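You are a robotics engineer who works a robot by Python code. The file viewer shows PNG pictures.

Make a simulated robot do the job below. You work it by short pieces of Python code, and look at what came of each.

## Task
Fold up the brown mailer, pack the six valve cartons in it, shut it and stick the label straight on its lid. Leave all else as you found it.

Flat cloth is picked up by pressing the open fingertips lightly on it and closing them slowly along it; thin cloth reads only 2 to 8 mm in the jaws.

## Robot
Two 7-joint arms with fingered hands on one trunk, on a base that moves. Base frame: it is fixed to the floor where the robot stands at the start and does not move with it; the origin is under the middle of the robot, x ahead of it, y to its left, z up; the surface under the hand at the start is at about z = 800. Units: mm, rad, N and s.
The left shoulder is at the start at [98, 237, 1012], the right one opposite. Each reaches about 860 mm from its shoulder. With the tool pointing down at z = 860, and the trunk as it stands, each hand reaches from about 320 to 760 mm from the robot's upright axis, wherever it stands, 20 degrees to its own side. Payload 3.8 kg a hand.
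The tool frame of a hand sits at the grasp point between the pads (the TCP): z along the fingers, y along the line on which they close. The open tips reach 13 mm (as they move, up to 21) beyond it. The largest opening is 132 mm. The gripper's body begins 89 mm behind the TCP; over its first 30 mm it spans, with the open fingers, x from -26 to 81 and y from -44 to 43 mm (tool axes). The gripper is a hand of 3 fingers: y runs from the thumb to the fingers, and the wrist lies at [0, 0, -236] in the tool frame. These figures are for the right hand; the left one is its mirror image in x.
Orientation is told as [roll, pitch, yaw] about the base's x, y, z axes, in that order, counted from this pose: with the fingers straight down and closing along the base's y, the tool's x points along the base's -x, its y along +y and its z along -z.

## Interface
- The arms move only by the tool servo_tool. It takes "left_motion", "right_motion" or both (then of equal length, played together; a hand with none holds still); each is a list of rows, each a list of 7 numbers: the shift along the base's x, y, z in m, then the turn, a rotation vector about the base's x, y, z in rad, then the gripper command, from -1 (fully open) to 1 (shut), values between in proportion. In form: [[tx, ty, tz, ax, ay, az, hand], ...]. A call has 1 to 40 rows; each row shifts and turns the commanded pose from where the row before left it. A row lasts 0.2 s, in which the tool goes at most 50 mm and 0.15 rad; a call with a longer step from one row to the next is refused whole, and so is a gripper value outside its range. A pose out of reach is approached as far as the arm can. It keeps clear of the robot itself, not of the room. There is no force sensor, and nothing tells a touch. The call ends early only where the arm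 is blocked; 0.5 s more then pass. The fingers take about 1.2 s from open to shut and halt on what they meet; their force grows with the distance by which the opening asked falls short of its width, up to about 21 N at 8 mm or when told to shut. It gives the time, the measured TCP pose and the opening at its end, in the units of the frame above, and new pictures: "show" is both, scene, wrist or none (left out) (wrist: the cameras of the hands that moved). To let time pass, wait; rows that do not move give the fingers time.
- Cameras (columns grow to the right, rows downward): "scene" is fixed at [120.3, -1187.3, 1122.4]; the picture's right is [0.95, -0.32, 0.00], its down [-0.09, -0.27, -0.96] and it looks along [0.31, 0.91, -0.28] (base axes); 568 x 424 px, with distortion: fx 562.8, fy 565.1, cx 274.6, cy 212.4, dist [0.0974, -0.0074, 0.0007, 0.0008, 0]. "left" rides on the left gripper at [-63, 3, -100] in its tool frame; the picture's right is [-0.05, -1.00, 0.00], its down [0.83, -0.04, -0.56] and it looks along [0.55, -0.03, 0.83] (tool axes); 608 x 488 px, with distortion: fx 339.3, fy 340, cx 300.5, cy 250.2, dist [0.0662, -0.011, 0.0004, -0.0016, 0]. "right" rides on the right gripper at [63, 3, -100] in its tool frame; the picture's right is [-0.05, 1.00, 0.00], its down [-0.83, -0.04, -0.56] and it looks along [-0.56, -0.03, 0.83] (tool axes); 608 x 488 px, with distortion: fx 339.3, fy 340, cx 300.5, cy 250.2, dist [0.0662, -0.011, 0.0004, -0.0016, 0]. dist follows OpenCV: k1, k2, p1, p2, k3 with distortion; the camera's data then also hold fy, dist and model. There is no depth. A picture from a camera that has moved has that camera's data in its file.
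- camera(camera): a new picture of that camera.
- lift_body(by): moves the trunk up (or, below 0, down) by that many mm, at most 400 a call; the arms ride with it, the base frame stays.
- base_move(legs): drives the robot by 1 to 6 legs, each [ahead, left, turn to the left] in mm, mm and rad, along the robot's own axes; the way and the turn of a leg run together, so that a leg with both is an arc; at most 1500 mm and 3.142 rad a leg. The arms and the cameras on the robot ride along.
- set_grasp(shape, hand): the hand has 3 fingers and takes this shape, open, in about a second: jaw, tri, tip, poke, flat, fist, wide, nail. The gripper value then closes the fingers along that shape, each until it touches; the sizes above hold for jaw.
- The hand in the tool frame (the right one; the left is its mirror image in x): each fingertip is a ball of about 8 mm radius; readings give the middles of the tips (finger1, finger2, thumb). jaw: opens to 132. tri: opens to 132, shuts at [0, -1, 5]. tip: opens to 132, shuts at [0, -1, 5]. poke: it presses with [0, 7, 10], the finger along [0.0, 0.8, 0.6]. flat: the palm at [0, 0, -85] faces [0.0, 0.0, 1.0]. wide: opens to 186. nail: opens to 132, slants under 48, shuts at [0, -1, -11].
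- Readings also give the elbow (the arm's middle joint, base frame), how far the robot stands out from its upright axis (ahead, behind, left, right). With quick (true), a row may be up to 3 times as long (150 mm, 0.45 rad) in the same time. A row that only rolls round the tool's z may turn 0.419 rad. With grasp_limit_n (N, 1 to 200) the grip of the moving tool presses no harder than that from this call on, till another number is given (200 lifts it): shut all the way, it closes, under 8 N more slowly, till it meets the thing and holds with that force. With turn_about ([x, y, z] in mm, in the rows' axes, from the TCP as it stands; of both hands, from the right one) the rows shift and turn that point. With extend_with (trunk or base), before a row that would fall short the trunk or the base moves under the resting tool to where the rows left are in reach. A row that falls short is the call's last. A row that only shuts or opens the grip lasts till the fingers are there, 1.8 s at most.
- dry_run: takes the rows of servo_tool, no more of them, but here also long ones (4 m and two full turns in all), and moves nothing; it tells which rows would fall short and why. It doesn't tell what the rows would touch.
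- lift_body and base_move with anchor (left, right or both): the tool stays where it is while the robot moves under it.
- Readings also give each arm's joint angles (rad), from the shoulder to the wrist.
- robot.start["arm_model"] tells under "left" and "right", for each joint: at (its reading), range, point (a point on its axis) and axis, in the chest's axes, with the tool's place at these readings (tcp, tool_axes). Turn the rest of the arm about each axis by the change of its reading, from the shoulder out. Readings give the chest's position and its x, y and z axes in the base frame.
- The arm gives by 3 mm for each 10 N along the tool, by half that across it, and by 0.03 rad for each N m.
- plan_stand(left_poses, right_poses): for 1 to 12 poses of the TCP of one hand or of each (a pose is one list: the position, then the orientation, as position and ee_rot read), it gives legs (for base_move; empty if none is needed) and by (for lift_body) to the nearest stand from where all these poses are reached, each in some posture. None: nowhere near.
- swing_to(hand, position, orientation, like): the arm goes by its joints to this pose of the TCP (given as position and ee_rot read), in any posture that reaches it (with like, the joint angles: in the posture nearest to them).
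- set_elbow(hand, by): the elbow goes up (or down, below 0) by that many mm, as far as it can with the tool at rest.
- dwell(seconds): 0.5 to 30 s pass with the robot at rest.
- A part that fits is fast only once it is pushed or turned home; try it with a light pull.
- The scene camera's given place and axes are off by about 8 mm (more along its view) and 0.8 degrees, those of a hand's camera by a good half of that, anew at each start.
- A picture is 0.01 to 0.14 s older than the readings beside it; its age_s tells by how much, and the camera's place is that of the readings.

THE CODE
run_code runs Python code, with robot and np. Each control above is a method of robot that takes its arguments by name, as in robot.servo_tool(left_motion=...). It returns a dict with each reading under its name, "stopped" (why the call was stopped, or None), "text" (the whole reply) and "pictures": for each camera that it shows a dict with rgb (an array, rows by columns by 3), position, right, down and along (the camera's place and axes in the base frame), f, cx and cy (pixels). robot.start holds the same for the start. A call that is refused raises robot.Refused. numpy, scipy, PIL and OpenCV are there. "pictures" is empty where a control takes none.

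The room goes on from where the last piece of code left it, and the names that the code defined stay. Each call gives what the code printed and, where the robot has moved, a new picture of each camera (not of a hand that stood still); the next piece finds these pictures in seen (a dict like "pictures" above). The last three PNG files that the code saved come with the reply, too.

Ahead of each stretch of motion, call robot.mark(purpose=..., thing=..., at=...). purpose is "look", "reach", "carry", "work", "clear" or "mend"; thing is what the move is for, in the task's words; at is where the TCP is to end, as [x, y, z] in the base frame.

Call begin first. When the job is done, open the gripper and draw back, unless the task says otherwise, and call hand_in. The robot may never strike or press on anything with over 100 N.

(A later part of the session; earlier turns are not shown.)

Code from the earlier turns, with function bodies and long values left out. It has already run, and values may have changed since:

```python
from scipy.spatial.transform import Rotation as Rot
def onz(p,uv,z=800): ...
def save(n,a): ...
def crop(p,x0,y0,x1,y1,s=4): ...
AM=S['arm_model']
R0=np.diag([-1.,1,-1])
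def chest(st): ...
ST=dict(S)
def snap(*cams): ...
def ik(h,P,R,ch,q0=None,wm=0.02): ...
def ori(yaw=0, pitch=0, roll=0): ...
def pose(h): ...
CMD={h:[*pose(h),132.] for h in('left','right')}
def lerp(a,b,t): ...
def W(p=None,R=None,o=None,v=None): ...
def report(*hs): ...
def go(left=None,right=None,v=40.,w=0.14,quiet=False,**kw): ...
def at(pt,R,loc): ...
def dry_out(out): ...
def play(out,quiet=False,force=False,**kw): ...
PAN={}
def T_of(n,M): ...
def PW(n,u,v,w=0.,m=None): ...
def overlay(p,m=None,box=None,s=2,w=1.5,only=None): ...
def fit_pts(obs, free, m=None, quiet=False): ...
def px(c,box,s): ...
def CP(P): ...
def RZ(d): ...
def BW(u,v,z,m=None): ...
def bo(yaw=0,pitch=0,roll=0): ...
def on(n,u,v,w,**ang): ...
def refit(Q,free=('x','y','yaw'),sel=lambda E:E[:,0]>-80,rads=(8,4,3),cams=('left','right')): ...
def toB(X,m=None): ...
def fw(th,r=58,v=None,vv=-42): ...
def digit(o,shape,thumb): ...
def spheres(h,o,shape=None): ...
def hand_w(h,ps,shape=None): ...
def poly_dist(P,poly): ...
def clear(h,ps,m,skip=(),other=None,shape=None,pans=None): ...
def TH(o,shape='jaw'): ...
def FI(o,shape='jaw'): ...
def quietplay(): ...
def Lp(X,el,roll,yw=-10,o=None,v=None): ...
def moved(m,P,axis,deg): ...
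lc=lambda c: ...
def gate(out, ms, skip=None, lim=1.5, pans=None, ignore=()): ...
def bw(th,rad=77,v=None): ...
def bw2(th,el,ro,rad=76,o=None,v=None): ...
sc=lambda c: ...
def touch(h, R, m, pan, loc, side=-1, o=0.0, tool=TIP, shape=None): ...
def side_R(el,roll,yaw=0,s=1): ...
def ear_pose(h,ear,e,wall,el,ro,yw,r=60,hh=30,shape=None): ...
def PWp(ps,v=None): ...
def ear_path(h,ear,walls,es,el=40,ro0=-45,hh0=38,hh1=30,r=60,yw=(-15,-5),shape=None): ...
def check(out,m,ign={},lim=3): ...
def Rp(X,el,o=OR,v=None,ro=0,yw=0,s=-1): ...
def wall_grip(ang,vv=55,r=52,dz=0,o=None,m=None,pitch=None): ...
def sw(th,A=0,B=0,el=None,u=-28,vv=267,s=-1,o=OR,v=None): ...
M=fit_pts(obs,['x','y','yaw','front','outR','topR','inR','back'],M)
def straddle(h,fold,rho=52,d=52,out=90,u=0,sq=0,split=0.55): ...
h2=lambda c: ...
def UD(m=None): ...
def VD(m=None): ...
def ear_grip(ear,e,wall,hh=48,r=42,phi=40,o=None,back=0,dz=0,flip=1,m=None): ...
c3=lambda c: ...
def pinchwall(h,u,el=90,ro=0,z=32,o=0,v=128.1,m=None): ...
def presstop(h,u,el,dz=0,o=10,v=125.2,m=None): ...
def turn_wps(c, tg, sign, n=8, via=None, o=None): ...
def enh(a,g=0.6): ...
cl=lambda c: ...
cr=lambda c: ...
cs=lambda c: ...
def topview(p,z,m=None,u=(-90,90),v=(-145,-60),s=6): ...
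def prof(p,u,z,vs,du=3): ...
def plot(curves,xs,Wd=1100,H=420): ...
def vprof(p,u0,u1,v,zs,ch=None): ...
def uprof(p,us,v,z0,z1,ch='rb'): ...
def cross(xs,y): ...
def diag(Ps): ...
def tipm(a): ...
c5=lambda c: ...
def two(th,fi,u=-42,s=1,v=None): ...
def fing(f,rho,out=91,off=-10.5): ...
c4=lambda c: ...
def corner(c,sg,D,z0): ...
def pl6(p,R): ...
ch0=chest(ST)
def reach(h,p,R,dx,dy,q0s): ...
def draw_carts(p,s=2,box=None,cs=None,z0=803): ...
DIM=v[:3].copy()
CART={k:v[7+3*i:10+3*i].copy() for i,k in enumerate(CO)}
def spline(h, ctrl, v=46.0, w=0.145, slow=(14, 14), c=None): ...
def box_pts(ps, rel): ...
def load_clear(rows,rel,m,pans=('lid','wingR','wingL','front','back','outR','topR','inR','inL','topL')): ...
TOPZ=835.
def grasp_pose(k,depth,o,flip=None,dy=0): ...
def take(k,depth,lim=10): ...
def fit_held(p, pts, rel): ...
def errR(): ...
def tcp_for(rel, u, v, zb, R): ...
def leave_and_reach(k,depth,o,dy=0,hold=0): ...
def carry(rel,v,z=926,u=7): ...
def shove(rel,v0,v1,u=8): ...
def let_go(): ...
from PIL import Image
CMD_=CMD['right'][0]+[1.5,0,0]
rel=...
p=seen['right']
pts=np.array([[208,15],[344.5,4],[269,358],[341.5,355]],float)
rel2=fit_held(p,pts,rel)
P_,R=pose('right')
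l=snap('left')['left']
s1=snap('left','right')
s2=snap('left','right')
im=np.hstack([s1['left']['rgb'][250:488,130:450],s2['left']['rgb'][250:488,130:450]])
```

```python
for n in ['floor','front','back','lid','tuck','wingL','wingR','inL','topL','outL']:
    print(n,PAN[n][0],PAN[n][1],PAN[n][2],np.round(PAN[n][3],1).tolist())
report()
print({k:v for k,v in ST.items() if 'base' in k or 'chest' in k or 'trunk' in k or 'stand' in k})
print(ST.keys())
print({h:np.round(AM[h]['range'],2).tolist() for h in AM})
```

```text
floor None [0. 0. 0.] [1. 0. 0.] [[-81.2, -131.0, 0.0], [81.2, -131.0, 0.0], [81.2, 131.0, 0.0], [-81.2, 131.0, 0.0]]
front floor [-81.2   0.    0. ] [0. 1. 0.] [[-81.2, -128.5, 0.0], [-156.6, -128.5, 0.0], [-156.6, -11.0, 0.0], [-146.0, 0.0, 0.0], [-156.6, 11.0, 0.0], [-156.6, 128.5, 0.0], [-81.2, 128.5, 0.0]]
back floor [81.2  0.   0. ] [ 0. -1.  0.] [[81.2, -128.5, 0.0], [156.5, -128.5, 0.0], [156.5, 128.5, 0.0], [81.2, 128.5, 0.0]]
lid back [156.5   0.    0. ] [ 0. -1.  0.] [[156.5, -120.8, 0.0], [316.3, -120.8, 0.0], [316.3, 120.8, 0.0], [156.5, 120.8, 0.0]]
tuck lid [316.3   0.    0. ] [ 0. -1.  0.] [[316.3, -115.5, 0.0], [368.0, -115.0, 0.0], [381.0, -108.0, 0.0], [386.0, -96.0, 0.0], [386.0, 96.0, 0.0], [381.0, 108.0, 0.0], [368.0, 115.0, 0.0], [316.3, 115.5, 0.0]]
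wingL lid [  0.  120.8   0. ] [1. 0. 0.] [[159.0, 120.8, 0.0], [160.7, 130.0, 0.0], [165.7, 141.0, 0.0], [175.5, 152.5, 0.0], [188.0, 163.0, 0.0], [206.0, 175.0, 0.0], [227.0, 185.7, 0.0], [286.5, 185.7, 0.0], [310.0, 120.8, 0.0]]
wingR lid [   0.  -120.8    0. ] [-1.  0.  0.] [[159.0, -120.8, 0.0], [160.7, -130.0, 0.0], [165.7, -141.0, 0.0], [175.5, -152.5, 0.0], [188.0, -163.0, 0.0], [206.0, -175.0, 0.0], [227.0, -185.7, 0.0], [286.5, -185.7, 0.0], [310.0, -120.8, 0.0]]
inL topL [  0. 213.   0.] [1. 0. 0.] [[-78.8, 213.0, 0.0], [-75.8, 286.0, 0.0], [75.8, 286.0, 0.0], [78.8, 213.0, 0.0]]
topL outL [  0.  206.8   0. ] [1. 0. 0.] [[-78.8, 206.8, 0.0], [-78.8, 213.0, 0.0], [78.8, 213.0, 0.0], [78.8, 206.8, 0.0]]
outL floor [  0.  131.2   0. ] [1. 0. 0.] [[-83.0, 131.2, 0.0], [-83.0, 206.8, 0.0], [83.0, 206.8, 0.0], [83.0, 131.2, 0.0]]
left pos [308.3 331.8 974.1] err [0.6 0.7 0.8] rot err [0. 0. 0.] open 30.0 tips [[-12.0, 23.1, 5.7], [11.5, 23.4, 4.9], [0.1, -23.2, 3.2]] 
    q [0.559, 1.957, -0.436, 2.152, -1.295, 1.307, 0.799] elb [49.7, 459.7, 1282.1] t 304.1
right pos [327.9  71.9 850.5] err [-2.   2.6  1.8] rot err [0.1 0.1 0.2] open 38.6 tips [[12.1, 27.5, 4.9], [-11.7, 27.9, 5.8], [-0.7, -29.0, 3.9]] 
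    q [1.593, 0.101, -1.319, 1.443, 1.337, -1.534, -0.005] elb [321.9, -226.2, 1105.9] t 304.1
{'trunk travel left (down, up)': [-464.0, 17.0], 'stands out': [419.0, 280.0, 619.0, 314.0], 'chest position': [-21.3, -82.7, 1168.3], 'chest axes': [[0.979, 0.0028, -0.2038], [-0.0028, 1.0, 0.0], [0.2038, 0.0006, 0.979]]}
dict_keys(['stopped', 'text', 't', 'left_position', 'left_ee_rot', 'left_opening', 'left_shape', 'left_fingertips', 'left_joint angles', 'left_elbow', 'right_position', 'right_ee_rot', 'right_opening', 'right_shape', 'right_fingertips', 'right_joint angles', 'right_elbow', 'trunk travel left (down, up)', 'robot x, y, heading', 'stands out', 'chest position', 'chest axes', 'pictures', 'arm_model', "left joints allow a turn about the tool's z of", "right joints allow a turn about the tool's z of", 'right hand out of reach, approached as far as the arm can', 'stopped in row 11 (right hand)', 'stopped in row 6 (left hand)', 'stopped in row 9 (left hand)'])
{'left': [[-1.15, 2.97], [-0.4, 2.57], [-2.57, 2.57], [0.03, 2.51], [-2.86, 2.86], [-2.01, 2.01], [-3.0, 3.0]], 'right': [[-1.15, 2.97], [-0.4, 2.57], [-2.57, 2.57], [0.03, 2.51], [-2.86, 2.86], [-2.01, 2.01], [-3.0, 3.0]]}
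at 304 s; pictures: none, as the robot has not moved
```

```python
def Mm(phi=None,tuck=None,wing=None,m=None,**kw):
    m=dict(m or M)
    if phi is not None: m['lid']=180-phi-m['back']
    if tuck is not None: m['tuck']=tuck
    if wing is not None: m['wingL']=m['wingR']=wing
    m.update(kw);return m
def frame(z,x):
    z=np.array(z,float);x=np.array(x,float);return np.stack([x,np.cross(z,x),z],1)
def tuck_pinch(h,m,o=0,rho=45,v=95,al=0,back=0):
    s=1 if h=='left' else -1;R,t=T_of('tuck',m);c,n=np.cos(np.radians(al)),np.sin(np.radians(al))
    Q=R@frame([-n,-s*c,0],-s*np.array([c,-s*n,0]))
    return [R@np.array([316.3+rho,s*v,0])+t-Q[:,2]*back,Q,o]
def wing_pinch(h,m,o=0,S=112,d=43,al=25,back=0):
    s=1 if h=='left' else -1;R,t=T_of('wingL' if s>0 else 'wingR',m);c,n=np.cos(np.radians(al)),np.sin(np.radians(al))
    Q=R@frame([-c,-s*n,0],[s*n,-c,0])
    return [R@np.array([156.5+S,s*(120.8+d),0])+t-Q[:,2]*back,Q,o]
def tuck_push(m,rho,el,o=40,v=0,near='thumb',gap=9.5):
    # right hand from the front, near digit on the tuck's outer face
    R=bo(-90 if near=='thumb' else 90,-(90-el));X=PW('tuck',316.3+rho,v,-gap,m)
    return [at(X,R,TH(o) if near=='thumb' else FI(o)),R,o]
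chN=chest(ST)
def follow(h,poses,ch,q0=None,n=4):
    q=np.array(ST[h+'_joint angles']) if q0 is None else q0;res=[];prev=None
    for ps in poses:
        worst=(0,9)
        for k in range(1,n+1) if prev is not None else [n]:
            x=lerp(prev,ps,k/n) if prev is not None else ps
            q,e,er,mg,el=ik(h,x[0],x[1],ch,q);worst=(max(worst[0],e+200*er),min(worst[1],mg))
        res.append((worst[0],worst[1],q.copy(),el));prev=ps
    return res
m0=Mm(93,0,0)
for h in('left','right'):
    for f in(tuck_pinch,wing_pinch):
        ps=f(h,m0);print(h,f.__name__,toB(ps[0]).round(),(RZ(-M['yaw'])@ps[1]).round(2).T.tolist(),np.linalg.det(ps[1]).round(2))
def seqs(tk='right',al=25):
    S={}
    for h in('left','right'):
        s=[]
        if h=='right': s.append([BW(-20,-60,1000),bo(0),40])
        else: s.append([BW(-20,280,1000),bo(100),40])
        if h==tk: s+=[tuck_pinch(h,m0,40,back=70)]+[tuck_pinch(h,Mm(90,t,0)) for t in(0,45,90)]+[tuck_pinch(h,Mm(90,60,0),40,back=60)]
        s+=[wing_pinch(h,Mm(90,36,0),40,al=al,back=60)]+[wing_pinch(h,Mm(p_,36,w),al=al) for p_,w in((90,0),(86,50),(82,97),(60,97),(42,97))]+[wing_pinch(h,Mm(42,36,92),25,al=al,back=120)]
        if h=='right': s+=[tuck_push(Mm(42,36,90),50,80),tuck_push(Mm(25,108,90),40,60)]
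        else: s+=[[BW(-60,230,1010),bo(90,-30),60],[BW(100,0,950),bo(0),80],[BW(100,0,855),bo(0),80]]
        S[h]=s
    return S
import time;t0=time.time()
for bx,by in[(-150,40),(-250,30),(-330,20)]:
    ch=(chN[0]+[bx+16.8,by+84.5,0],chN[1])
    for tk in('left','right'):
        S=seqs(tk)
        for h in S:
            r=follow(h,S[h],ch,n=3)
            print(bx,by,tk,h,'err',[int(x[0]) for x in r],'mg',[round(float(x[1]),2) for x in r])
print(time.time()-t0)
```

```text
left tuck_pinch [ 93.  95. 282.] [[-0.05, 0.0, -1.0], [1.0, 0.0, -0.05], [-0.0, -1.0, 0.0]] 1.0
left wing_pinch [ 88. 164. 189.] [[0.02, -0.91, 0.42], [-1.0, -0.0, 0.05], [-0.05, -0.42, -0.91]] 1.0
right tuck_pinch [ 93. -95. 282.] [[0.05, -0.0, 1.0], [1.0, 0.0, -0.05], [0.0, 1.0, 0.0]] 1.0
right wing_pinch [  88. -164.  189.] [[-0.02, -0.91, -0.42], [-1.0, -0.0, 0.05], [-0.05, 0.42, -0.91]] 1.0
-150 40 left left err [0, 16, 0, 0, 0, 0, 0, 0, 0, 0, 34, 135, 183, 115, 0, 0] mg [0.57, 0.0, 0.33, 0.64, 0.95, 0.95, 0.5, 0.74, 0.45, 0.0, 0.0, 0.0, 0.0, 0.0, 0.32, 0.64]
-150 40 left right err [0, 0, 0, 0, 0, 0, 0, 35, 155, 105] mg [0.58, 0.38, 0.4, 0.59, 0.44, 0.14, 0.12, 0.0, 0.0, 0.0]
-150 40 right left err [0, 0, 0, 0, 0, 34, 135, 183, 115, 0, 0] mg [0.57, 0.64, 0.74, 0.45, 0.0, 0.0, 0.0, 0.0, 0.0, 0.32, 0.64]
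-150 40 right right err [0, 0, 0, 0, 0, 0, 0, 0, 0, 0, 0, 0, 35, 155, 105] mg [0.58, 0.22, 0.4, 0.52, 0.55, 0.45, 0.12, 0.4, 0.59, 0.44, 0.14, 0.12, 0.0, 0.0, 0.0]
-250 30 left left err [0, 105, 2, 0, 0, 0, 34, 0, 0, 0, 10, 109, 114, 28, 40, 47] mg [0.55, 0.0, 0.02, 0.43, 0.8, 0.66, 0.13, 0.56, 0.83, 0.07, 0.0, 0.0, 0.0, 0.0, 0.16, 0.16]
-250 30 left right err [0, 22, 20, 0, 0, 0, 0, 0, 57, 40] mg [0.49, 0.0, 0.0, 0.5, 0.76, 0.49, 0.45, 0.07, 0.0, 0.0]
-250 30 right left err [0, 0, 0, 0, 0, 10, 109, 114, 28, 40, 47] mg [0.55, 0.52, 0.56, 0.83, 0.07, 0.0, 0.0, 0.0, 0.0, 0.16, 0.16]
-250 30 right right err [0, 65, 45, 20, 0, 11, 76, 20, 0, 0, 0, 0, 0, 57, 40] mg [0.49, 0.15, 0.15, 0.15, 0.2, 0.16, 0.0, 0.0, 0.5, 0.76, 0.49, 0.45, 0.07, 0.0, 0.0]
-330 20 left left err [0, 183, 76, 54, 33, 40, 111, 55, 8, 0, 0, 91, 94, 2, 110, 117] mg [0.5, 0.0, 0.01, 0.16, 0.16, 0.16, 0.16, 0.16, 0.16, 0.23, 0.0, 0.0, 0.0, 0.0, 0.16, 0.16]
-330 20 left right err [12, 96, 94, 45, 0, 0, 0, 0, 0, 0] mg [0.16, 0.0, 0.0, 0.16, 0.81, 0.79, 0.75, 0.3, 0.0, 0.64]
-330 20 right left err [0, 57, 55, 8, 0, 0, 91, 94, 2, 110, 117] mg [0.5, 0.16, 0.16, 0.16, 0.23, 0.0, 0.0, 0.0, 0.0, 0.16, 0.16]
-330 20 right right err [12, 141, 118, 94, 73, 82, 151, 94, 45, 0, 0, 0, 0, 0, 0] mg [0.16, 0.15, 0.15, 0.15, 0.15, 0.15, 0.0, 0.0, 0.16, 0.81, 0.79, 0.75, 0.3, 0.0, 0.64]
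70.28392386436462
at 304 s; pictures: none, as the robot has not moved
```

```python
chS=chest(robot.start);print(chS,robot.start['trunk travel left (down, up)'],ch0)
AX={h:np.array([np.array(a)/np.linalg.norm(a) for a in AM[h]['axis']]) for h in AM};PT={h:np.array(AM[h]['point'],float) for h in AM}
def _rot(a,t):
    K=np.array([[0,-a[2],a[1]],[a[2],0,-a[0]],[-a[1],a[0],0]]);return np.eye(3)+np.sin(t)*K+(1-np.cos(t))*K@K
def fkj(h,q):
    m=AM[h];R=np.eye(3);t=np.zeros(3);A=np.zeros((7,3));Pp=np.zeros((7,3))
    for i in range(7):
        a=AX[h][i];p=PT[h][i];A[i]=R@a;Pp[i]=R@p+t;Ri=_rot(a,q[i]-m['at'][i]);t=R@(p-Ri@p)+t;R=R@Ri
    P=R@np.array(m['tcp'])+t;Q=R@np.array(m['tool_axes']).T
    return P,Q,np.vstack([np.cross(A,P-Pp).T/200,A.T]),Pp
def ik2(h,P,R,ch,q0,it=25,k=0.25):
    rng=np.array(AM[h]['range']);mid=rng.mean(1);half=(rng[:,1]-rng[:,0])/2;q=np.array(q0,float);Pc=ch[1].T@(P-ch[0]);Rc=ch[1].T@R
    for i in range(it):
        p,Q,J,Pp=fkj(h,q);E=Rc@Q.T;an=np.arccos(np.clip((np.trace(E)-1)/2,-1,1));w=np.array([E[2,1]-E[1,2],E[0,2]-E[2,0],E[1,0]-E[0,1]]);w=w/(np.linalg.norm(w)+1e-12)*an
        e=np.r_[(Pc-p)/200,w];x=(q-mid)/half;Wt=1/(1+8*x**8);Jw=J*Wt;Ji=Jw.T@np.linalg.inv(Jw@J.T+2e-3*np.eye(6))
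        g=-k*x**5*(i<it-6);dq=Ji@e+(g-Ji@(J@g));dq*=min(1,0.4/np.abs(dq).max());q=np.clip(q+dq,rng[:,0]+0.03,rng[:,1]-0.03)
    p,Q,J,Pp=fkj(h,q);mg=half-abs(q-mid)
    return q,np.linalg.norm(p-Pc)+200*np.linalg.norm(Rot.from_matrix(Q@Rc.T).as_rotvec()),mg.min(),int(mg.argmin())+1,ch[1]@Pp[3]+ch[0]
def follow2(h,poses,ch,q0=None,n=3,it=14):
    q=np.array(ST[h+'_joint angles']) if q0 is None else q0;res=[];prev=None
    for ps in poses:
        we,wm,wj=0,9,0
        for k in range(1,n+1) if prev is not None else [n]:
            x=lerp(prev,ps,k/n) if prev is not None else ps
            q,e,mg,j,el=ik2(h,x[0],x[1],ch,q,it if prev is not None else 40);we=max(we,e)
            if mg<wm:wm,wj=mg,j
        res.append((we,wm,wj,q.copy(),el));prev=ps
    return res
def chest_at(bx,by,f,yaw=0):
    # f=0: trunk as now, f=1: as at the start
    a=chN[0]-[-16.8,-84.5,0];b=chS[0];Rr=Rot.from_rotvec(Rot.from_matrix(chS[1]@chN[1].T).as_rotvec()*f).as_matrix()@chN[1]
    return RZ(yaw)@(a+(b-a)*f)+[bx,by,0],RZ(yaw)@Rr
def show(r): return ' '.join(f"{int(x[0])}/{x[1]:.1f}j{x[2]}" for x in r)
t0=time.time()
for bx,by,f in[(-150,30,0),(-200,30,0),(-150,30,1),(-220,20,1),(-290,10,1)]:
    ch=chest_at(bx,by,f,4.8)
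    S=seqs('right')
    for h in S:
        r=follow2(h,S[h],ch);print(bx,by,f,h,show(r))
        if bx==-220 or bx==-200:
            for x in r:print('     ',x[3].round(2),x[4].round())
print(time.time()-t0)
```

```text
(array([  53.7,   -0.1, 1017.1]), array([[ 0.85159651,  0.        ,  0.52419785],
       [ 0.        ,  1.        ,  0.        ],
       [-0.52419785,  0.        ,  0.85159651]])) [-315.0, 167.0] (array([-112.9,   38.6, 1169.4]), array([[ 0.97957099, -0.00136686,  0.20109404],
       [ 0.00133568,  0.99999907,  0.00029076],
       [-0.20109425, -0.00001622,  0.9795719 ]]))
-150 30 0 left 0/0.6j6 0/0.6j6 0/0.7j6 0/0.5j4 0/0.1j6 78/0.0j5 309/0.0j5 368/0.0j4 240/0.0j4 0/0.4j4 0/0.6j6
-150 30 0 right 0/0.6j6 0/0.3j6 0/0.4j6 0/0.5j6 0/0.5j6 0/0.5j6 0/0.2j6 0/0.5j6 0/0.5j4 0/0.4j4 0/0.1j4 0/0.1j4 128/0.0j4 466/0.0j4 313/0.0j2
-200 30 0 left 0/0.6j6 0/0.6j6 0/0.6j6 0/0.7j4 0/0.2j6 53/0.0j5 287/0.0j5 301/0.0j4 141/0.0j4 15/0.1j4 101/0.0j4
      [ 1.86  1.22 -1.58  1.63 -1.3   1.43  0.94] [  32.  498. 1270.]
      [ 1.82  0.93 -1.45  0.99 -0.96  1.41  0.42] [  93.  431. 1244.]
      [ 1.74  0.88 -1.45  1.04 -1.    1.3   0.45] [ 101.  424. 1217.]
      [ 1.79  1.11 -1.53  1.77 -1.61  0.93  1.96] [  57.  480. 1248.]
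      [ 1.26  0.63 -0.75  1.88 -2.43  1.83  2.81] [  94.  401. 1067.]
      [ 1.1   0.7  -0.99  2.2  -2.83  1.76  2.97] [  57.  431. 1026.]
      [ 1.    0.79 -1.27  2.39 -2.83  1.72  2.97] [  24.  460. 1010.]
      [ 1.12  0.78 -1.51  2.48 -2.83  1.98  2.97] [  47.  449. 1030.]
      [ 1.87  1.38 -1.56  2.29 -1.91  1.21  1.42] [ -11.  528. 1279.]
      [ 1.89  0.01 -1.53  0.1  -1.3   1.52 -1.11] [ 121.  152. 1182.]
      [ 1.74 -0.13 -1.52  0.06 -1.34  1.39 -1.22] [ 103.  125. 1125.]
-200 30 0 right 0/0.6j6 0/0.1j6 0/0.3j6 0/0.4j6 0/0.5j6 0/0.4j6 10/0.0j6 0/0.3j7 0/0.6j6 0/0.6j4 0/0.2j4 0/0.2j4 73/0.0j4 363/0.0j2 218/0.0j2
      [ 1.93  0.81 -1.52  1.51  1.85 -1.45 -0.49] [ 166. -267. 1265.]
      [ 1.27  0.66 -0.18  0.52  2.2  -1.72  0.12] [ 153. -299. 1085.]
      [ 1.14  0.53 -0.03  0.86  2.04 -1.57  0.25] [ 139. -280. 1034.]
      [ 1.    0.52  0.01  1.08  2.02 -1.53 -0.46] [ 113. -293.  997.]
      [ 0.92  0.51  0.01  1.12  2.02 -1.52 -1.28] [  97. -297.  977.]
      [ 0.97  0.63 -0.    1.01  2.13 -1.61 -0.78] [ 106. -328. 1008.]
      [ 1.61  0.92 -0.99  0.96  1.86 -1.62 -2.71] [ 157. -328. 1197.]
      [ 1.49  0.85 -0.9   1.02  1.75 -1.56 -2.67] [ 159. -321. 1157.]
      [ 1.42  1.14 -1.04  1.79  1.4  -1.17 -1.3 ] [ 114. -400. 1174.]
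      [ 1.65  0.99 -1.33  1.95  1.06 -1.4  -0.06] [ 149. -342. 1207.]
      [ 1.61  0.98 -1.61  2.27  0.43 -1.51  0.42] [ 149. -345. 1187.]
      [ 1.16  0.87 -1.48  2.26 -0.26 -1.7   0.31] [ 116. -357. 1055.]
      [-0.01  0.22 -0.67  2.48 -0.71 -1.23 -0.98] [-205. -265.  848.]
      [ 1.37 -0.37  0.49  1.87 -1.19 -1.98 -0.38] [  81.   -9. 1043.]
      [ 0.71 -0.35 -0.24  1.97 -0.47 -1.98  0.24] [-26. -53. 909.]
-150 30 1 left 0/0.2j2 24/0.0j2 20/0.0j2 0/0.1j2 54/0.0j2 159/0.0j2 246/0.0j2 253/0.0j2 225/0.0j4 348/0.0j2 353/0.0j2
-150 30 1 right 0/0.3j6 0/0.3j6 0/0.5j6 0/0.6j6 0/0.6j6 0/0.5j6 0/0.2j6 0/0.3j6 0/0.4j4 0/0.3j4 78/0.0j4 166/0.0j4 241/0.0j4 59/0.0j4 0/0.2j4
-220 20 1 left 0/0.2j6 0/0.3j6 0/0.4j6 0/0.6j6 4/0.0j7 56/0.0j7 114/0.0j7 197/0.0j4 175/0.0j4 0/0.3j6 0/0.4j6
      [ 2.57  1.4  -1.61  1.6  -1.14  1.76  0.93] [  36.  493. 1168.]
      [ 2.47  1.09 -1.53  0.97 -0.88  1.67  0.52] [ 107.  422. 1161.]
      [ 2.35  1.11 -1.46  1.13 -0.94  1.54  0.59] [ 113.  433. 1133.]
      [ 2.28  1.32 -1.26  1.81 -1.43  1.32  1.92] [  70.  487. 1125.]
      [ 2.09  0.99 -0.92  1.94 -1.9   1.86  2.97] [ 139.  420. 1073.]
      [ 1.74  0.85 -0.73  2.37 -2.5   1.98  2.97] [142. 413. 964.]
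      [ 1.59  0.87 -1.01  2.48 -2.83  1.98  2.97] [122. 428. 920.]
      [ 1.73  0.72 -1.05  2.48 -2.83  1.98  2.97] [153. 374. 936.]
      [ 2.28  1.55 -1.06  2.23 -1.5   1.64  1.23] [   5.  531. 1131.]
      [ 2.48  0.36 -1.66  0.48 -1.12  1.72 -0.92] [ 162.  199. 1128.]
      [ 2.34  0.44 -1.65  0.75 -1.19  1.53 -0.79] [ 177.  235. 1091.]
-220 20 1 right 0/0.3j6 0/0.1j6 0/0.4j6 0/0.5j6 0/0.5j6 0/0.5j6 28/0.0j6 0/0.3j6 0/0.5j6 0/0.5j6 0/0.1j4 56/0.0j4 239/0.0j4 3/0.0j4 0/0.4j6
      [ 2.56  0.92 -1.5   1.47  2.04 -1.7  -0.47] [ 176. -268. 1184.]
      [ 1.59  0.87 -0.02  1.02  2.21 -1.57  0.61] [ 185. -339.  942.]
      [ 1.56  0.7   0.07  1.21  2.02 -1.49  0.71] [ 191. -299.  910.]
      [ 1.44  0.68  0.13  1.39  2.01 -1.47 -0.01] [ 175. -307.  878.]
      [ 1.35  0.66  0.15  1.47  2.   -1.46 -0.81] [ 159. -312.  851.]
      [ 1.38  0.79  0.17  1.35  2.12 -1.54 -0.32] [ 161. -345.  882.]
      [ 2.36  1.1  -1.28  0.95  2.11 -1.76 -2.61] [ 176. -330. 1139.]
      [ 2.19  1.1  -1.14  1.12  2.02 -1.67 -2.52] [ 184. -339. 1101.]
      [ 2.18  1.34 -1.13  1.81  1.69 -1.38 -1.25] [ 141. -403. 1109.]
      [ 2.4   1.16 -1.36  1.97  1.43 -1.56 -0.11] [ 164. -346. 1149.]
      [ 2.39  1.19 -1.51  2.41  0.94 -1.6   0.35] [ 162. -356. 1141.]
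      [ 2.54  0.98 -2.04  2.48  0.46 -1.79  0.85] [ 180. -291. 1164.]
      [ 2.91  0.83 -2.03  2.48  0.9  -1.93  1.22] [ 126. -234. 1260.]
      [ 2.57  0.85 -1.37  1.66  1.91 -1.66  1.39] [ 178. -243. 1189.]
      [ 2.45  0.86 -1.43  2.08  1.43 -1.54  1.76] [ 194. -252. 1154.]
-290 10 1 left 0/0.3j6 47/0.0j4 12/0.1j4 0/0.6j6 0/0.2j7 0/0.1j6 94/0.0j5 99/0.0j4 69/0.0j4 58/0.4j6 52/0.4j4
-290 10 1 right 0/0.3j6 47/0.0j6 2/0.2j4 0/0.4j6 0/0.5j6 0/0.4j6 68/0.0j7 13/0.0j7 0/0.4j6 0/0.5j6 0/0.3j4 0/0.1j4 146/0.0j4 0/0.2j4 0/0.4j6
3.112563371658325
at 304 s; pictures: none, as the robot has not moved
```

```python
def wing_pinch(h,m,o=0,S=112,d=43,al=None,back=0):
    s=1 if h=='left' else -1;R,t=T_of('wingL' if s>0 else 'wingR',m);al=AL[h] if al is None else al;c,n=np.cos(np.radians(al)),np.sin(np.radians(al))
    Q=R@frame([-c,-s*n,0],-s*np.array([s*n,-c,0]))
    return [R@np.array([156.5+S,s*(120.8+d),0])+t-Q[:,2]*back,Q,o]
AL={'left':40,'right':22}
for h in('left','right'):
    for al in(15,20,25,30,35,40,45):
        out=[]
        for tk in(25,36,45):
            best=min((clear(h,wing_pinch(h,Mm(p_,tk,w),o,al=al),Mm(p_,tk,w),pans=['tuck'])[0][1] for p_,w,o in((90,0,40),(88,60,0),(82,97,0),(45,92,25))))
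            out.append(best)
        print(h,al,out)
```

```text
left 15 [(2.3, 'cam'), (-3.2, 'palm'), (-9.1, 'palm')]
left 20 [(6.3, 'cam'), (5.8, 'palm'), (-2.2, 'palm')]
left 25 [(8.3, 'cam'), (11.0, 'cam'), (5.9, 'palm')]
left 30 [(10.5, 'cam'), (14.4, 'cam'), (14.3, 'palm')]
left 35 [(15.9, 'cam'), (15.6, 'cam'), (19.7, 'cam')]
left 40 [(23.1, 'cam'), (19.2, 'cam'), (21.2, 'cam')]
left 45 [(31.3, 'cam'), (24.8, 'cam'), (24.0, 'cam')]
right 15 [(9.6, 'palm'), (-3.2, 'palm'), (-9.1, 'palm')]
right 20 [(18.6, 'palm'), (5.8, 'palm'), (-2.2, 'palm')]
right 25 [(27.5, 'palm'), (14.7, 'palm'), (5.9, 'palm')]
right 30 [(34.4, 'f21'), (23.6, 'palm'), (14.3, 'palm')]
right 35 [(36.6, 'f21'), (32.4, 'palm'), (22.8, 'f20')]
right 40 [(38.3, 'f21'), (37.9, 'f21'), (29.9, 'f20')]
right 45 [(39.5, 'f22'), (39.5, 'f22'), (36.8, 'f20')]
at 304 s; pictures: none, as the robot has not moved
```

```python
AL={'left':35,'right':25}
def seqK(near='thumb',pe=45):
    S={}
    for h in('left','right'):
        s=[]
        if h=='right':
            s+=[[BW(-20,-60,1020),bo(0),40],tuck_pinch(h,m0,40,back=50,al=10)]+[tuck_pinch(h,Mm(88,t,0),al=10) for t in(0,40,75)]+[tuck_pinch(h,Mm(88,60,0),40,back=50,al=10)]
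        else: s+=[[BW(-20,280,1000),bo(100),40],[BW(0,260,1020),bo(0,0,-15),40]]
        s+=[wing_pinch(h,Mm(90,30,0),40,back=50)]+[wing_pinch(h,Mm(p_,30,w)) for p_,w in((90,0),(86,50),(82,97),(60,97),(pe,97))]
        x=wing_pinch(h,Mm(pe,30,92),25,back=50);s+=[x]
        if h=='right':
            y=-1 if near=='thumb' else 1
            s+=[[BW(-110,-170,1030),bo(45*y,-40),40],tuck_push(Mm(pe,30,90),50,78,near=near),tuck_push(Mm(25,108,90),40,60,near=near),[BW(-60,0,885),bo(90*y,-15),50]]
        else: s+=[[BW(-50,200,1010),bo(0,-40),60],[BW(100,40,940),bo(0,-15),80],[BW(100,30,855),bo(0,-15),80]]
        S[h]=s
    return S
res=[];t0=time.time()
for f in(0,0.5,1):
  for bx in(-140,-180,-220,-260):
    for by in(-20,30):
        ch=chest_at(bx,by,f,0);S=seqK();S2=seqK('fingers')
        rl=follow2('left',S['left'],ch,n=2,it=12);rr=follow2('right',S['right'],ch,n=2,it=12);r2=follow2('right',S2['right'][-5:],ch,q0=rr[-5][3],n=2,it=12)
        sc=lambda r:(int(max(x[0] for x in r)),round(float(min(x[1] for x in r)),2))
        print(f,bx,by,'L',sc(rl[:-3]),'Lblock',sc(rl[-3:]),'Rtuck',sc(rr[:6]),'Rwing',sc(rr[6:-4]),'push th',sc(rr[-4:]),'push fi',sc(r2[1:]))
print(time.time()-t0)
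```

```text
0 -140 -20 L (100, 0.03) Lblock (179, 0.03) Rtuck (0, 0.43) Rwing (0, 0.1) push th (92, 0.03) push fi (97, 0.03)
0 -140 30 L (18, 0.03) Lblock (140, 0.03) Rtuck (0, 0.39) Rwing (30, 0.03) push th (497, 0.03) push fi (363, 0.03)
0 -180 -20 L (80, 0.03) Lblock (110, 0.03) Rtuck (0, 0.31) Rwing (0, 0.12) push th (18, 0.03) push fi (31, 0.03)
0 -180 30 L (15, 0.03) Lblock (70, 0.03) Rtuck (0, 0.28) Rwing (0, 0.06) push th (53, 0.03) push fi (266, 0.03)
0 -220 -20 L (22, 0.03) Lblock (43, 0.03) Rtuck (16, 0.18) Rwing (21, 0.15) push th (0, 0.13) push fi (0, 0.11)
0 -220 30 L (2, 0.03) Lblock (0, 0.03) Rtuck (18, 0.14) Rwing (27, 0.09) push th (0, 0.05) push fi (0, 0.04)
0 -260 -20 L (26, 0.03) Lblock (22, 0.03) Rtuck (90, 0.03) Rwing (1080, 0.03) push th (748, 0.03) push fi (621, 0.03)
0 -260 30 L (0, 0.04) Lblock (0, 0.09) Rtuck (61, 0.16) Rwing (1156, 0.03) push th (746, 0.03) push fi (667, 0.03)
0.5 -140 -20 L (157, 0.03) Lblock (377, 0.03) Rtuck (0, 0.39) Rwing (68, 0.03) push th (118, 0.03) push fi (169, 0.03)
0.5 -140 30 L (99, 0.03) Lblock (283, 0.03) Rtuck (0, 0.35) Rwing (146, 0.03) push th (211, 0.03) push fi (278, 0.03)
0.5 -180 -20 L (120, 0.03) Lblock (254, 0.03) Rtuck (0, 0.29) Rwing (27, 0.03) push th (66, 0.03) push fi (104, 0.03)
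0.5 -180 30 L (68, 0.03) Lblock (191, 0.03) Rtuck (0, 0.26) Rwing (96, 0.03) push th (139, 0.03) push fi (178, 0.03)
0.5 -220 -20 L (64, 0.03) Lblock (141, 0.03) Rtuck (0, 0.13) Rwing (0, 0.07) push th (6, 0.03) push fi (34, 0.03)
0.5 -220 30 L (26, 0.03) Lblock (103, 0.03) Rtuck (0, 0.12) Rwing (40, 0.03) push th (63, 0.03) push fi (88, 0.03)
0.5 -260 -20 L (16, 0.03) Lblock (46, 0.03) Rtuck (72, 0.03) Rwing (37, 0.03) push th (0, 0.13) push fi (0, 0.09)
0.5 -260 30 L (0, 0.07) Lblock (21, 0.03) Rtuck (35, 0.16) Rwing (45, 0.03) push th (0, 0.05) push fi (4, 0.03)
1 -140 -20 L (304, 0.03) Lblock (229, 0.03) Rtuck (0, 0.29) Rwing (124, 0.03) push th (92, 0.03) push fi (127, 0.03)
1 -140 30 L (327, 0.03) Lblock (201, 0.03) Rtuck (0, 0.27) Rwing (225, 0.03) push th (152, 0.03) push fi (188, 0.03)
1 -180 -20 L (223, 0.03) Lblock (170, 0.03) Rtuck (0, 0.23) Rwing (93, 0.03) push th (60, 0.03) push fi (91, 0.03)
1 -180 30 L (242, 0.03) Lblock (241, 0.03) Rtuck (0, 0.2) Rwing (182, 0.03) push th (117, 0.03) push fi (148, 0.03)
1 -220 -20 L (167, 0.03) Lblock (222, 0.03) Rtuck (0, 0.11) Rwing (47, 0.03) push th (16, 0.03) push fi (42, 0.03)
1 -220 30 L (180, 0.03) Lblock (287, 0.03) Rtuck (0, 0.08) Rwing (121, 0.03) push th (67, 0.03) push fi (91, 0.03)
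1 -260 -20 L (143, 0.03) Lblock (280, 0.03) Rtuck (55, 0.03) Rwing (31, 0.03) push th (0, 0.1) push fi (0, 0.06)
1 -260 30 L (82, 0.03) Lblock (65, 0.03) Rtuck (24, 0.03) Rwing (71, 0.03) push th (7, 0.03) push fi (24, 0.03)
12.962638139724731
at 304 s; pictures: none, as the robot has not moved
```

```python
print(PT['left'],AX['left'].round(2),AM['left']['at'])
for q4 in(0.03,0.5,1,1.5,2,2.3,2.51):
    q=np.array(AM['left']['at'],float);q[3]=q4;p,Q,J,Pp=fkj('left',q);print(q4,np.linalg.norm(p-Q[:,2]*236-Pp[1]).round())
ch=chest_at(-240,30,0,0);S=seqK()
for h in S:
    r=follow2(h,S[h],ch,n=3,it=16);print(h)
    for x,ps in zip(r,S[h]):print('  ',int(x[0]),round(x[1],2),x[2],x[3].round(2),x[4].round(),'wrist d',np.linalg.norm(ps[0]-ps[1][:,2]*236-(ch[1]@PT[h][1]+ch[0])).round())
```

```text
[[ 20.  173.9   0. ]
 [ 40.4 236.5  20.7]
 [ 96.1 311.   47.2]
 [236.9 468.7 131.6]
 [257.7 397.5 198.2]
 [259.2 222.7 300.2]
 [288.  222.7 253.3]] [[ 0.   -0.96 -0.3 ]
 [-0.06 -0.3   0.95]
 [-0.58 -0.77 -0.27]
 [ 0.73 -0.34 -0.59]
 [-0.01  0.86 -0.5 ]
 [ 0.81  0.3   0.5 ]
 [-0.52  0.    0.85]] [1.63084, 1.25524, -0.53198, 2.12058, -1.37008, 2.00992, -0.30299]
0.03 621.0
0.5 615.0
1 572.0
1.5 494.0
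2 385.0
2.3 308.0
2.51 250.0
left
   0 0.57 6 [ 1.84  1.25 -1.58  1.53 -1.29  1.44  0.89] [  24.  485. 1266.] wrist d 489.0
   0 0.61 6 [ 1.75  1.26 -1.44  1.39 -1.12  1.4  -1.01] [  21.  493. 1250.] wrist d 514.0
   0 0.21 7 [ 1.51  0.86 -0.79  0.8  -1.31  1.6  -2.79] [  86.  417. 1167.] wrist d 594.0
   0 0.22 7 [ 1.43  0.8  -0.73  0.84 -1.39  1.54 -2.76] [  89.  406. 1138.] wrist d 590.0
   0 0.71 7 [ 1.35  1.17 -1.03  1.8  -1.86  0.98 -1.21] [  23.  502. 1164.] wrist d 431.0
   0 0.56 4 [ 1.81  0.95 -1.6   1.93 -2.24  1.31  0.19] [  82.  413. 1240.] wrist d 403.0
   0 0.16 5 [ 2.07  0.7  -2.21  2.14 -2.7   1.45  0.99] [ 101.  326. 1284.] wrist d 347.0
   0 0.08 3 [ 2.05  0.34 -2.49  2.08 -2.75  1.73  1.42] [ 114.  225. 1247.] wrist d 362.0
   1 0.03 3 [ 2.1   0.25 -2.54  2.25 -2.71  1.85  1.5 ] [ 107.  195. 1253.] wrist d 318.0
   1 0.03 5 [ 1.89  1.35 -1.65  2.3  -2.17  1.21  0.05] [  -1.  504. 1277.] wrist d 309.0
   0 0.56 4 [ 1.81  0.5  -1.54  0.89 -1.55  1.26 -0.7 ] [ 122.  278. 1203.] wrist d 586.0
   0 0.74 4 [ 1.69  0.39 -1.55  0.77 -1.62  1.15 -0.71] [ 121.  257. 1151.] wrist d 597.0
right
   0 0.5 6 [ 1.98  0.61 -1.53  1.16  1.89 -1.51 -0.71] [ 112. -231. 1265.] wrist d 551.0
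   48 0.03 4 [ 1.63  0.52 -0.53  0.06  2.24 -1.74 -0.04] [ 121. -244. 1172.] wrist d 662.0
   69 0.03 4 [ 1.57  0.45 -0.23  0.18  1.94 -1.67 -0.06] [ 121. -235. 1151.] wrist d 631.0
   0 0.42 6 [ 1.18  0.49 -0.1   0.91  1.91 -1.47 -0.42] [  80. -289. 1038.] wrist d 580.0
   0 0.57 6 [ 1.03  0.42  0.    1.05  1.88 -1.41 -1.03] [  54. -287.  992.] wrist d 563.0
   0 0.51 6 [ 1.06  0.54 -0.02  1.    1.95 -1.49 -0.77] [  58. -318. 1016.] wrist d 570.0
   53 0.03 7 [ 1.78  0.52 -0.91  0.27  1.66 -1.67 -2.97] [ 122. -224. 1213.] wrist d 633.0
   22 0.03 7 [ 1.72  0.46 -0.88  0.27  1.63 -1.61 -2.97] [ 124. -212. 1189.] wrist d 628.0
   0 0.55 7 [ 1.49  0.93 -1.05  1.5   1.42 -1.19 -1.48] [  79. -368. 1163.] wrist d 495.0
   0 0.67 6 [ 1.68  0.83 -1.32  1.69  1.07 -1.34 -0.23] [ 100. -324. 1198.] wrist d 455.0
   0 0.45 4 [ 1.57  0.88 -1.5   2.06  0.44 -1.38  0.24] [  89. -349. 1166.] wrist d 371.0
   0 0.41 4 [ 1.28  0.81 -1.46  2.1  -0.09 -1.51  0.28] [  69. -357. 1079.] wrist d 362.0
   0 0.22 4 [ 0.97  0.8  -1.15  2.29 -0.21 -1.56 -0.09] [  17. -380. 1009.] wrist d 311.0
   0 0.1 4 [ 1.55  1.21 -1.12  2.37  1.   -1.48  0.68] [  31. -430. 1210.] wrist d 287.0
   0 0.39 4 [ 2.    0.6  -1.47  1.48  1.66 -1.4   1.22] [ 111. -227. 1273.] wrist d 500.0
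   0 0.69 6 [ 1.81  0.6  -1.57  1.79  1.07 -1.28  1.64] [ 120. -243. 1212.] wrist d 433.0
   0 0.73 6 [ 1.73  0.54 -1.51  1.57  1.33 -1.28  1.38] [ 123. -233. 1182.] wrist d 479.0
at 304 s; pictures: none, as the robot has not moved
```

```python
mU=Mm(94,-3,0)
pre=tuck_pinch('right',mU,44,back=55,al=12)
p,R=CMD['right'][:2]
def Rl(A,B,t): return Rot.from_rotvec(Rot.from_matrix(B@A.T).as_rotvec()*t).as_matrix()@A
rows=spline('right',[[p+[0,0,70],R,40],[BW(-5,-60,1010),Rl(R,pre[1],0.3),42],[BW(45,-190,1095),Rl(R,pre[1],0.85),44],pre],slow=(22,16))
print(len(rows));check({'right':rows},mU)
fold=[tuck_pinch('right',Mm(94-6*t/78,t,0),al=12) for t in np.linspace(0,78,11)]
print(dry_out({'right':rows+fold}))
r=follow2('right',rows[::3]+fold[::3],chest(ST),n=1);print(show(r))
print([clear('right',fold[i],Mm(94-6*i/10,7.8*i,0),pans=['lid','wingR'])[0] for i in(0,5,10)])
```

```text
17
clearance [(10.0, 'right', 9, 'tuck', 'f21'), (16.1, 'right', 10, 'tuck', 'f21'), (17.5, 'right', 8, 'tuck', 'f21')]
every row is in reach
0/0.6j2 0/0.7j6 0/0.7j6 0/0.7j6 0/0.7j4 0/0.7j4 0/0.7j4 0/0.6j4 0/0.4j4 0/0.4j4
[('lid', (23.5, 'f2tip')), ('lid', (23.5, 'f2tip')), ('lid', (23.5, 'f2tip'))]
at 304 s; pictures: scene
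```

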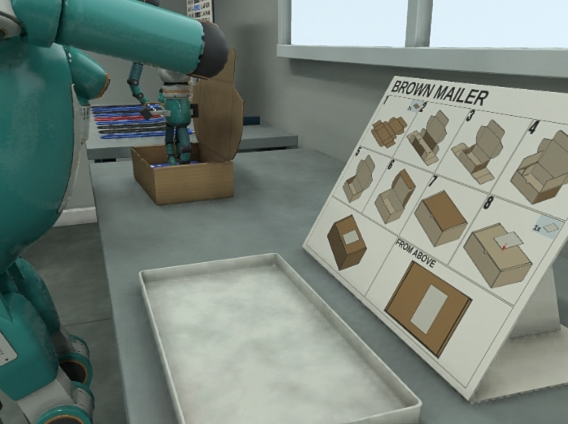

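```python
rows=spline('right',[[p+[0,0,75],R,40],[BW(-20,-75,1000),Rl(R,pre[1],0.3),42],[BW(45,-215,1095),Rl(R,pre[1],0.85),44],pre],slow=(22,16))
check({'right':rows},mU,lim=12)
robot.mark(purpose='reach',thing='mailer tuck flap',at=pre[0].round().tolist())
play({'right':rows},grasp_limit_n=200)
P=snap()
save('r.png',overlay(P['right'],mU));save('l.png',overlay(P['left'],mU));save('s.png',overlay(P['scene'],mU,box=(100,10,300,220),s=5))
```

```text
clearance [(25.7, 'right', 8, 'tuck', 'f21'), (25.8, 'right', 9, 'tuck', 'f21'), (33.2, 'right', 16, 'tuck', 'f1tip')]
NOTE ['t: 308.0', 'left_position: [308.3, 331.6, 974.3]', 'left_ee_rot: [-0.001, -0.002, 1.811]', 'left_opening: 30.0', 'left_shape: jaw', 'left_fingertips: [[-12.0, 23.1, 5.7], [11.5, 23.4, 4.9], [0.1, -23.2, 3.2]]', 'left_joint angles: [0.559, 1.958, -0.435, 2.152, -1.293, 1.306, 0.799]', 'left_elbow: [49.7, 459.7, 1282.1]', 'right_position: [434.8, -79.7, 1091.9]', 'right_ee_rot: [-0.527, 1.328, -2.0]', 'right_opening: 42.3', 'right_shape: jaw', 'right_fingertips: [[11.6, 29.8, 4.8], [-11.7, 29.3, 6.4], [0.1, -30.1, 4.1]]', 'right_joint angles: [0.997, 0.785, -0.473, 1.747, 2.135, -1.049, 0.782]', 'right_elbow: [255.2, -497.0, 1029.7]', 'trunk travel left (down, up): [-464.0, 17.0]', 'robot x, y, heading: [-16.7, -84.7, 0.004]', 'stands out: [534.0, 280.0, 619.0, 492.0]', 'chest position: [-21.3, -82.8, 1168.2]', 'chest axes: [[0.9789, 0.0027, -0.2043], [-0.0028, 1.0, 0.0001], [0.2043, 0.0005, 0.9789]]']
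right pos [ 434.8  -79.7 1091.9] err [-1.7  3.8 -0.5] rot err [-0.1 -0.1  0.1] open 42.3 tips [[11.6, 29.8, 4.8], [-11.7, 29.3, 6.4], [0.1, -30.1, 4.1]] 
    q [0.997, 0.785, -0.473, 1.747, 2.135, -1.049, 0.782] elb [255.2, -497.0, 1029.7] t 308.0
at 308 s; pictures: scene, right, r.png, l.png, s.png
```

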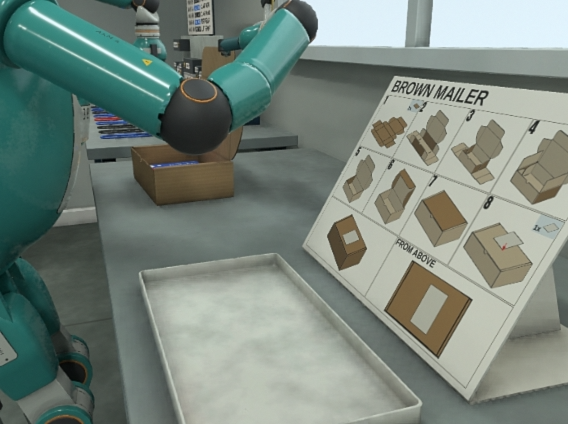

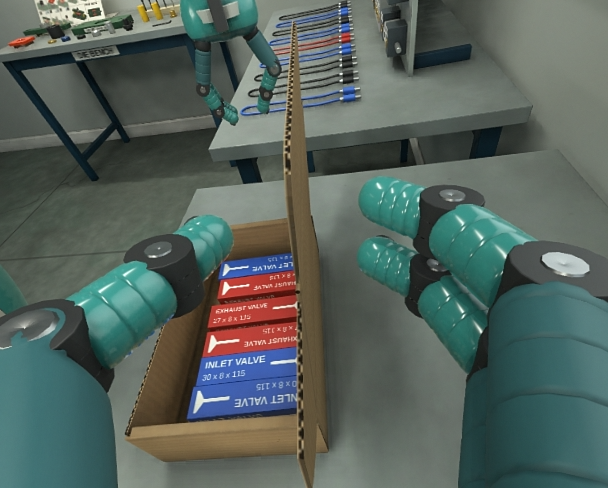

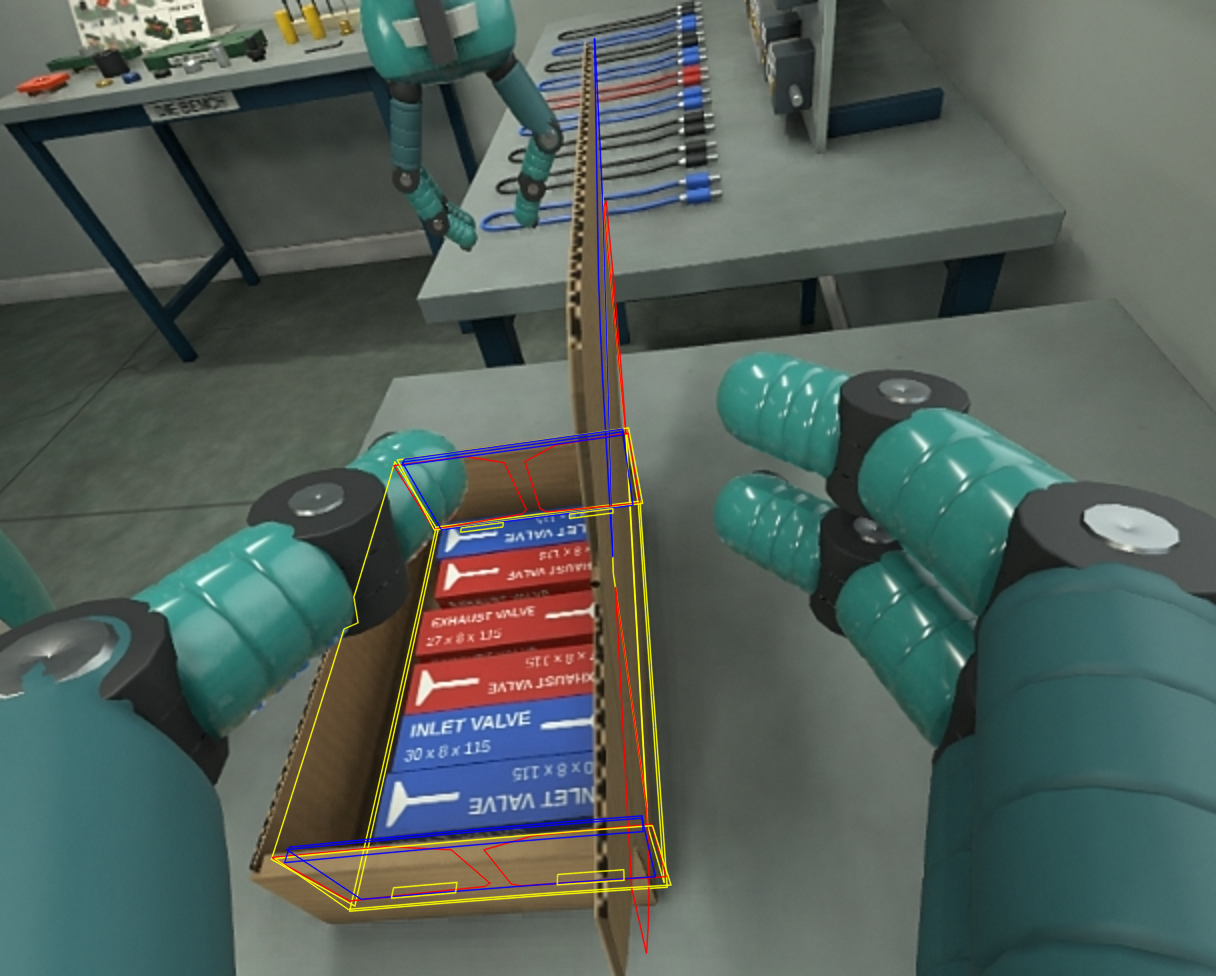

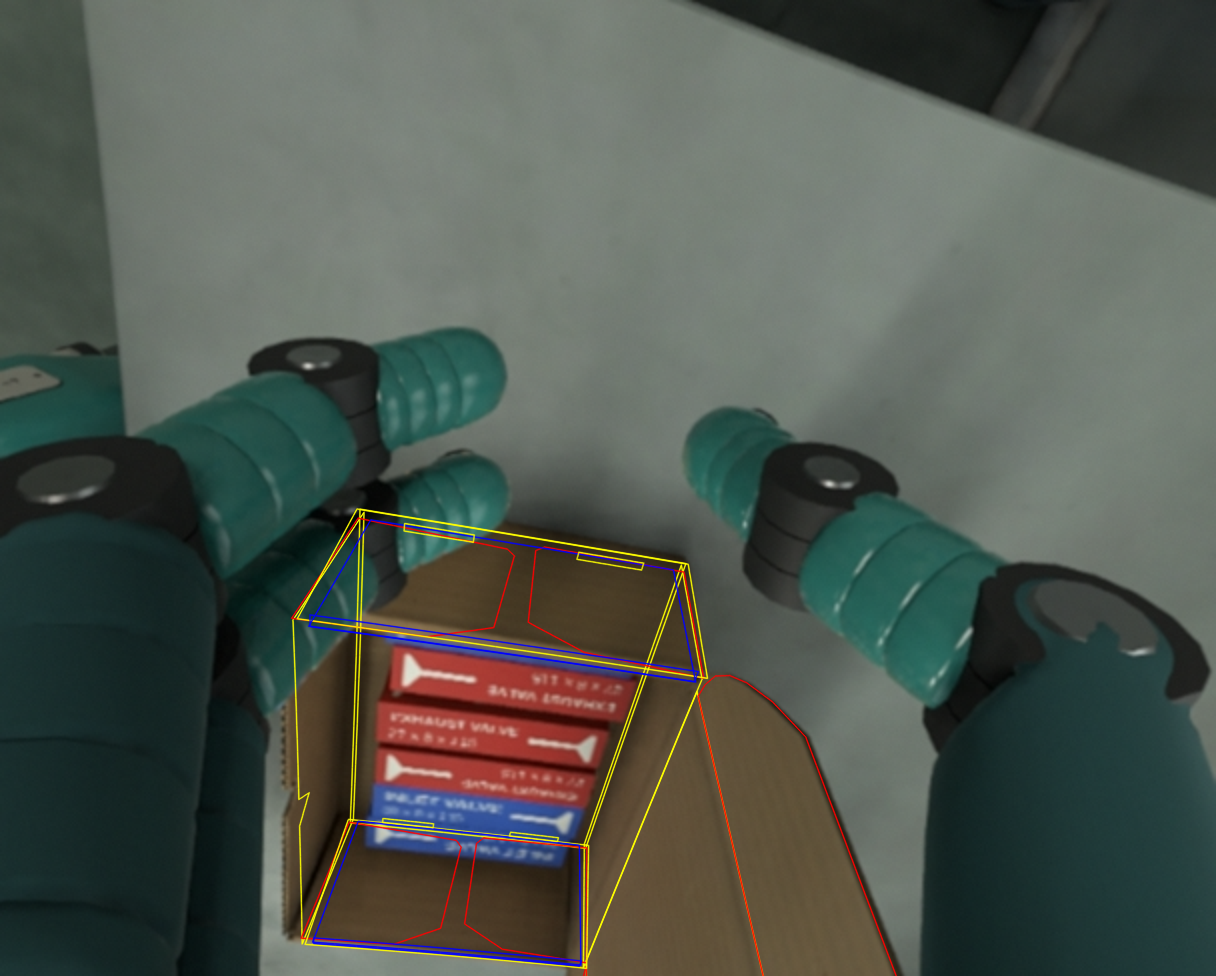

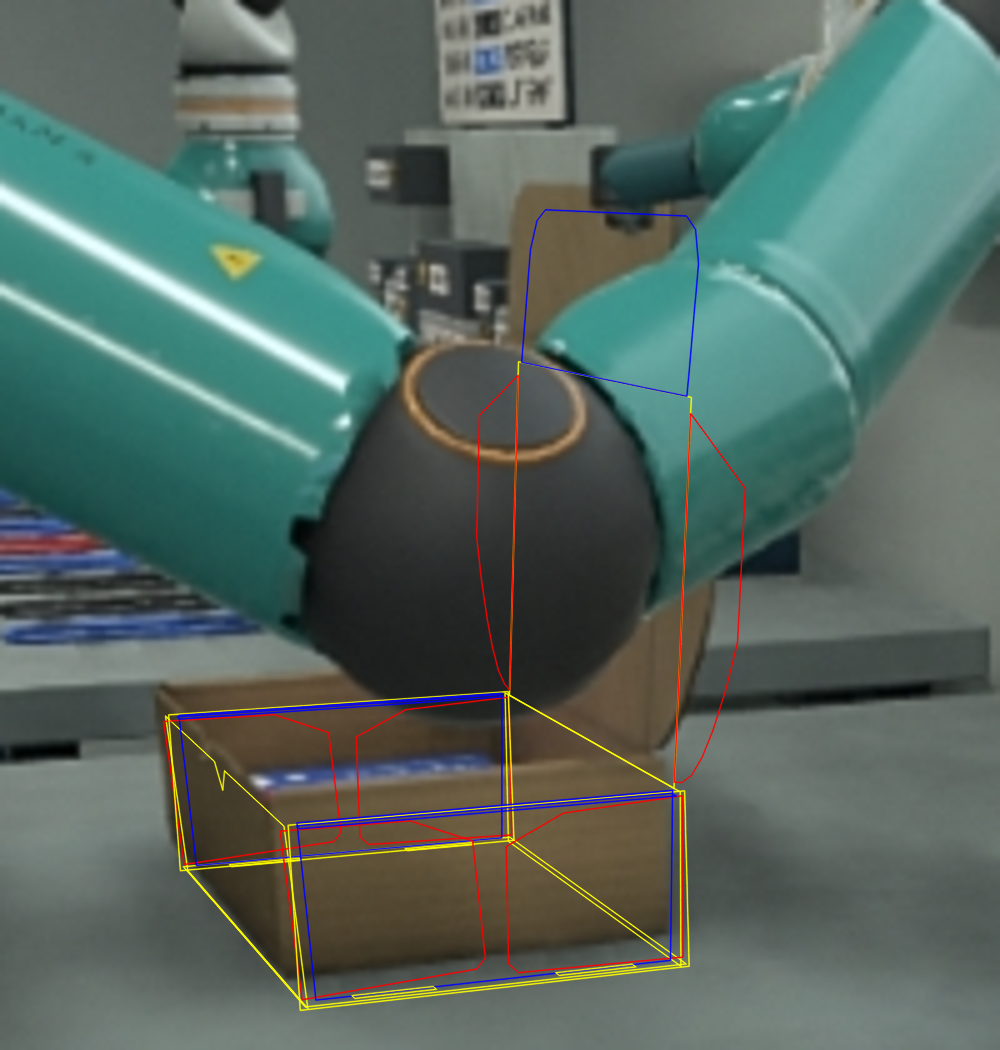

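```python
save('r.png',enh(crop(P['right'],110,400,350,488,6),0.8));save('r2.png',enh(crop(P['right'],180,195,340,285,8),0.8));save('l.png',enh(crop(P['left'],130,255,470,488,4),0.6))
```

```text
at 308 s; pictures: r.png, r2.png, l.png
```

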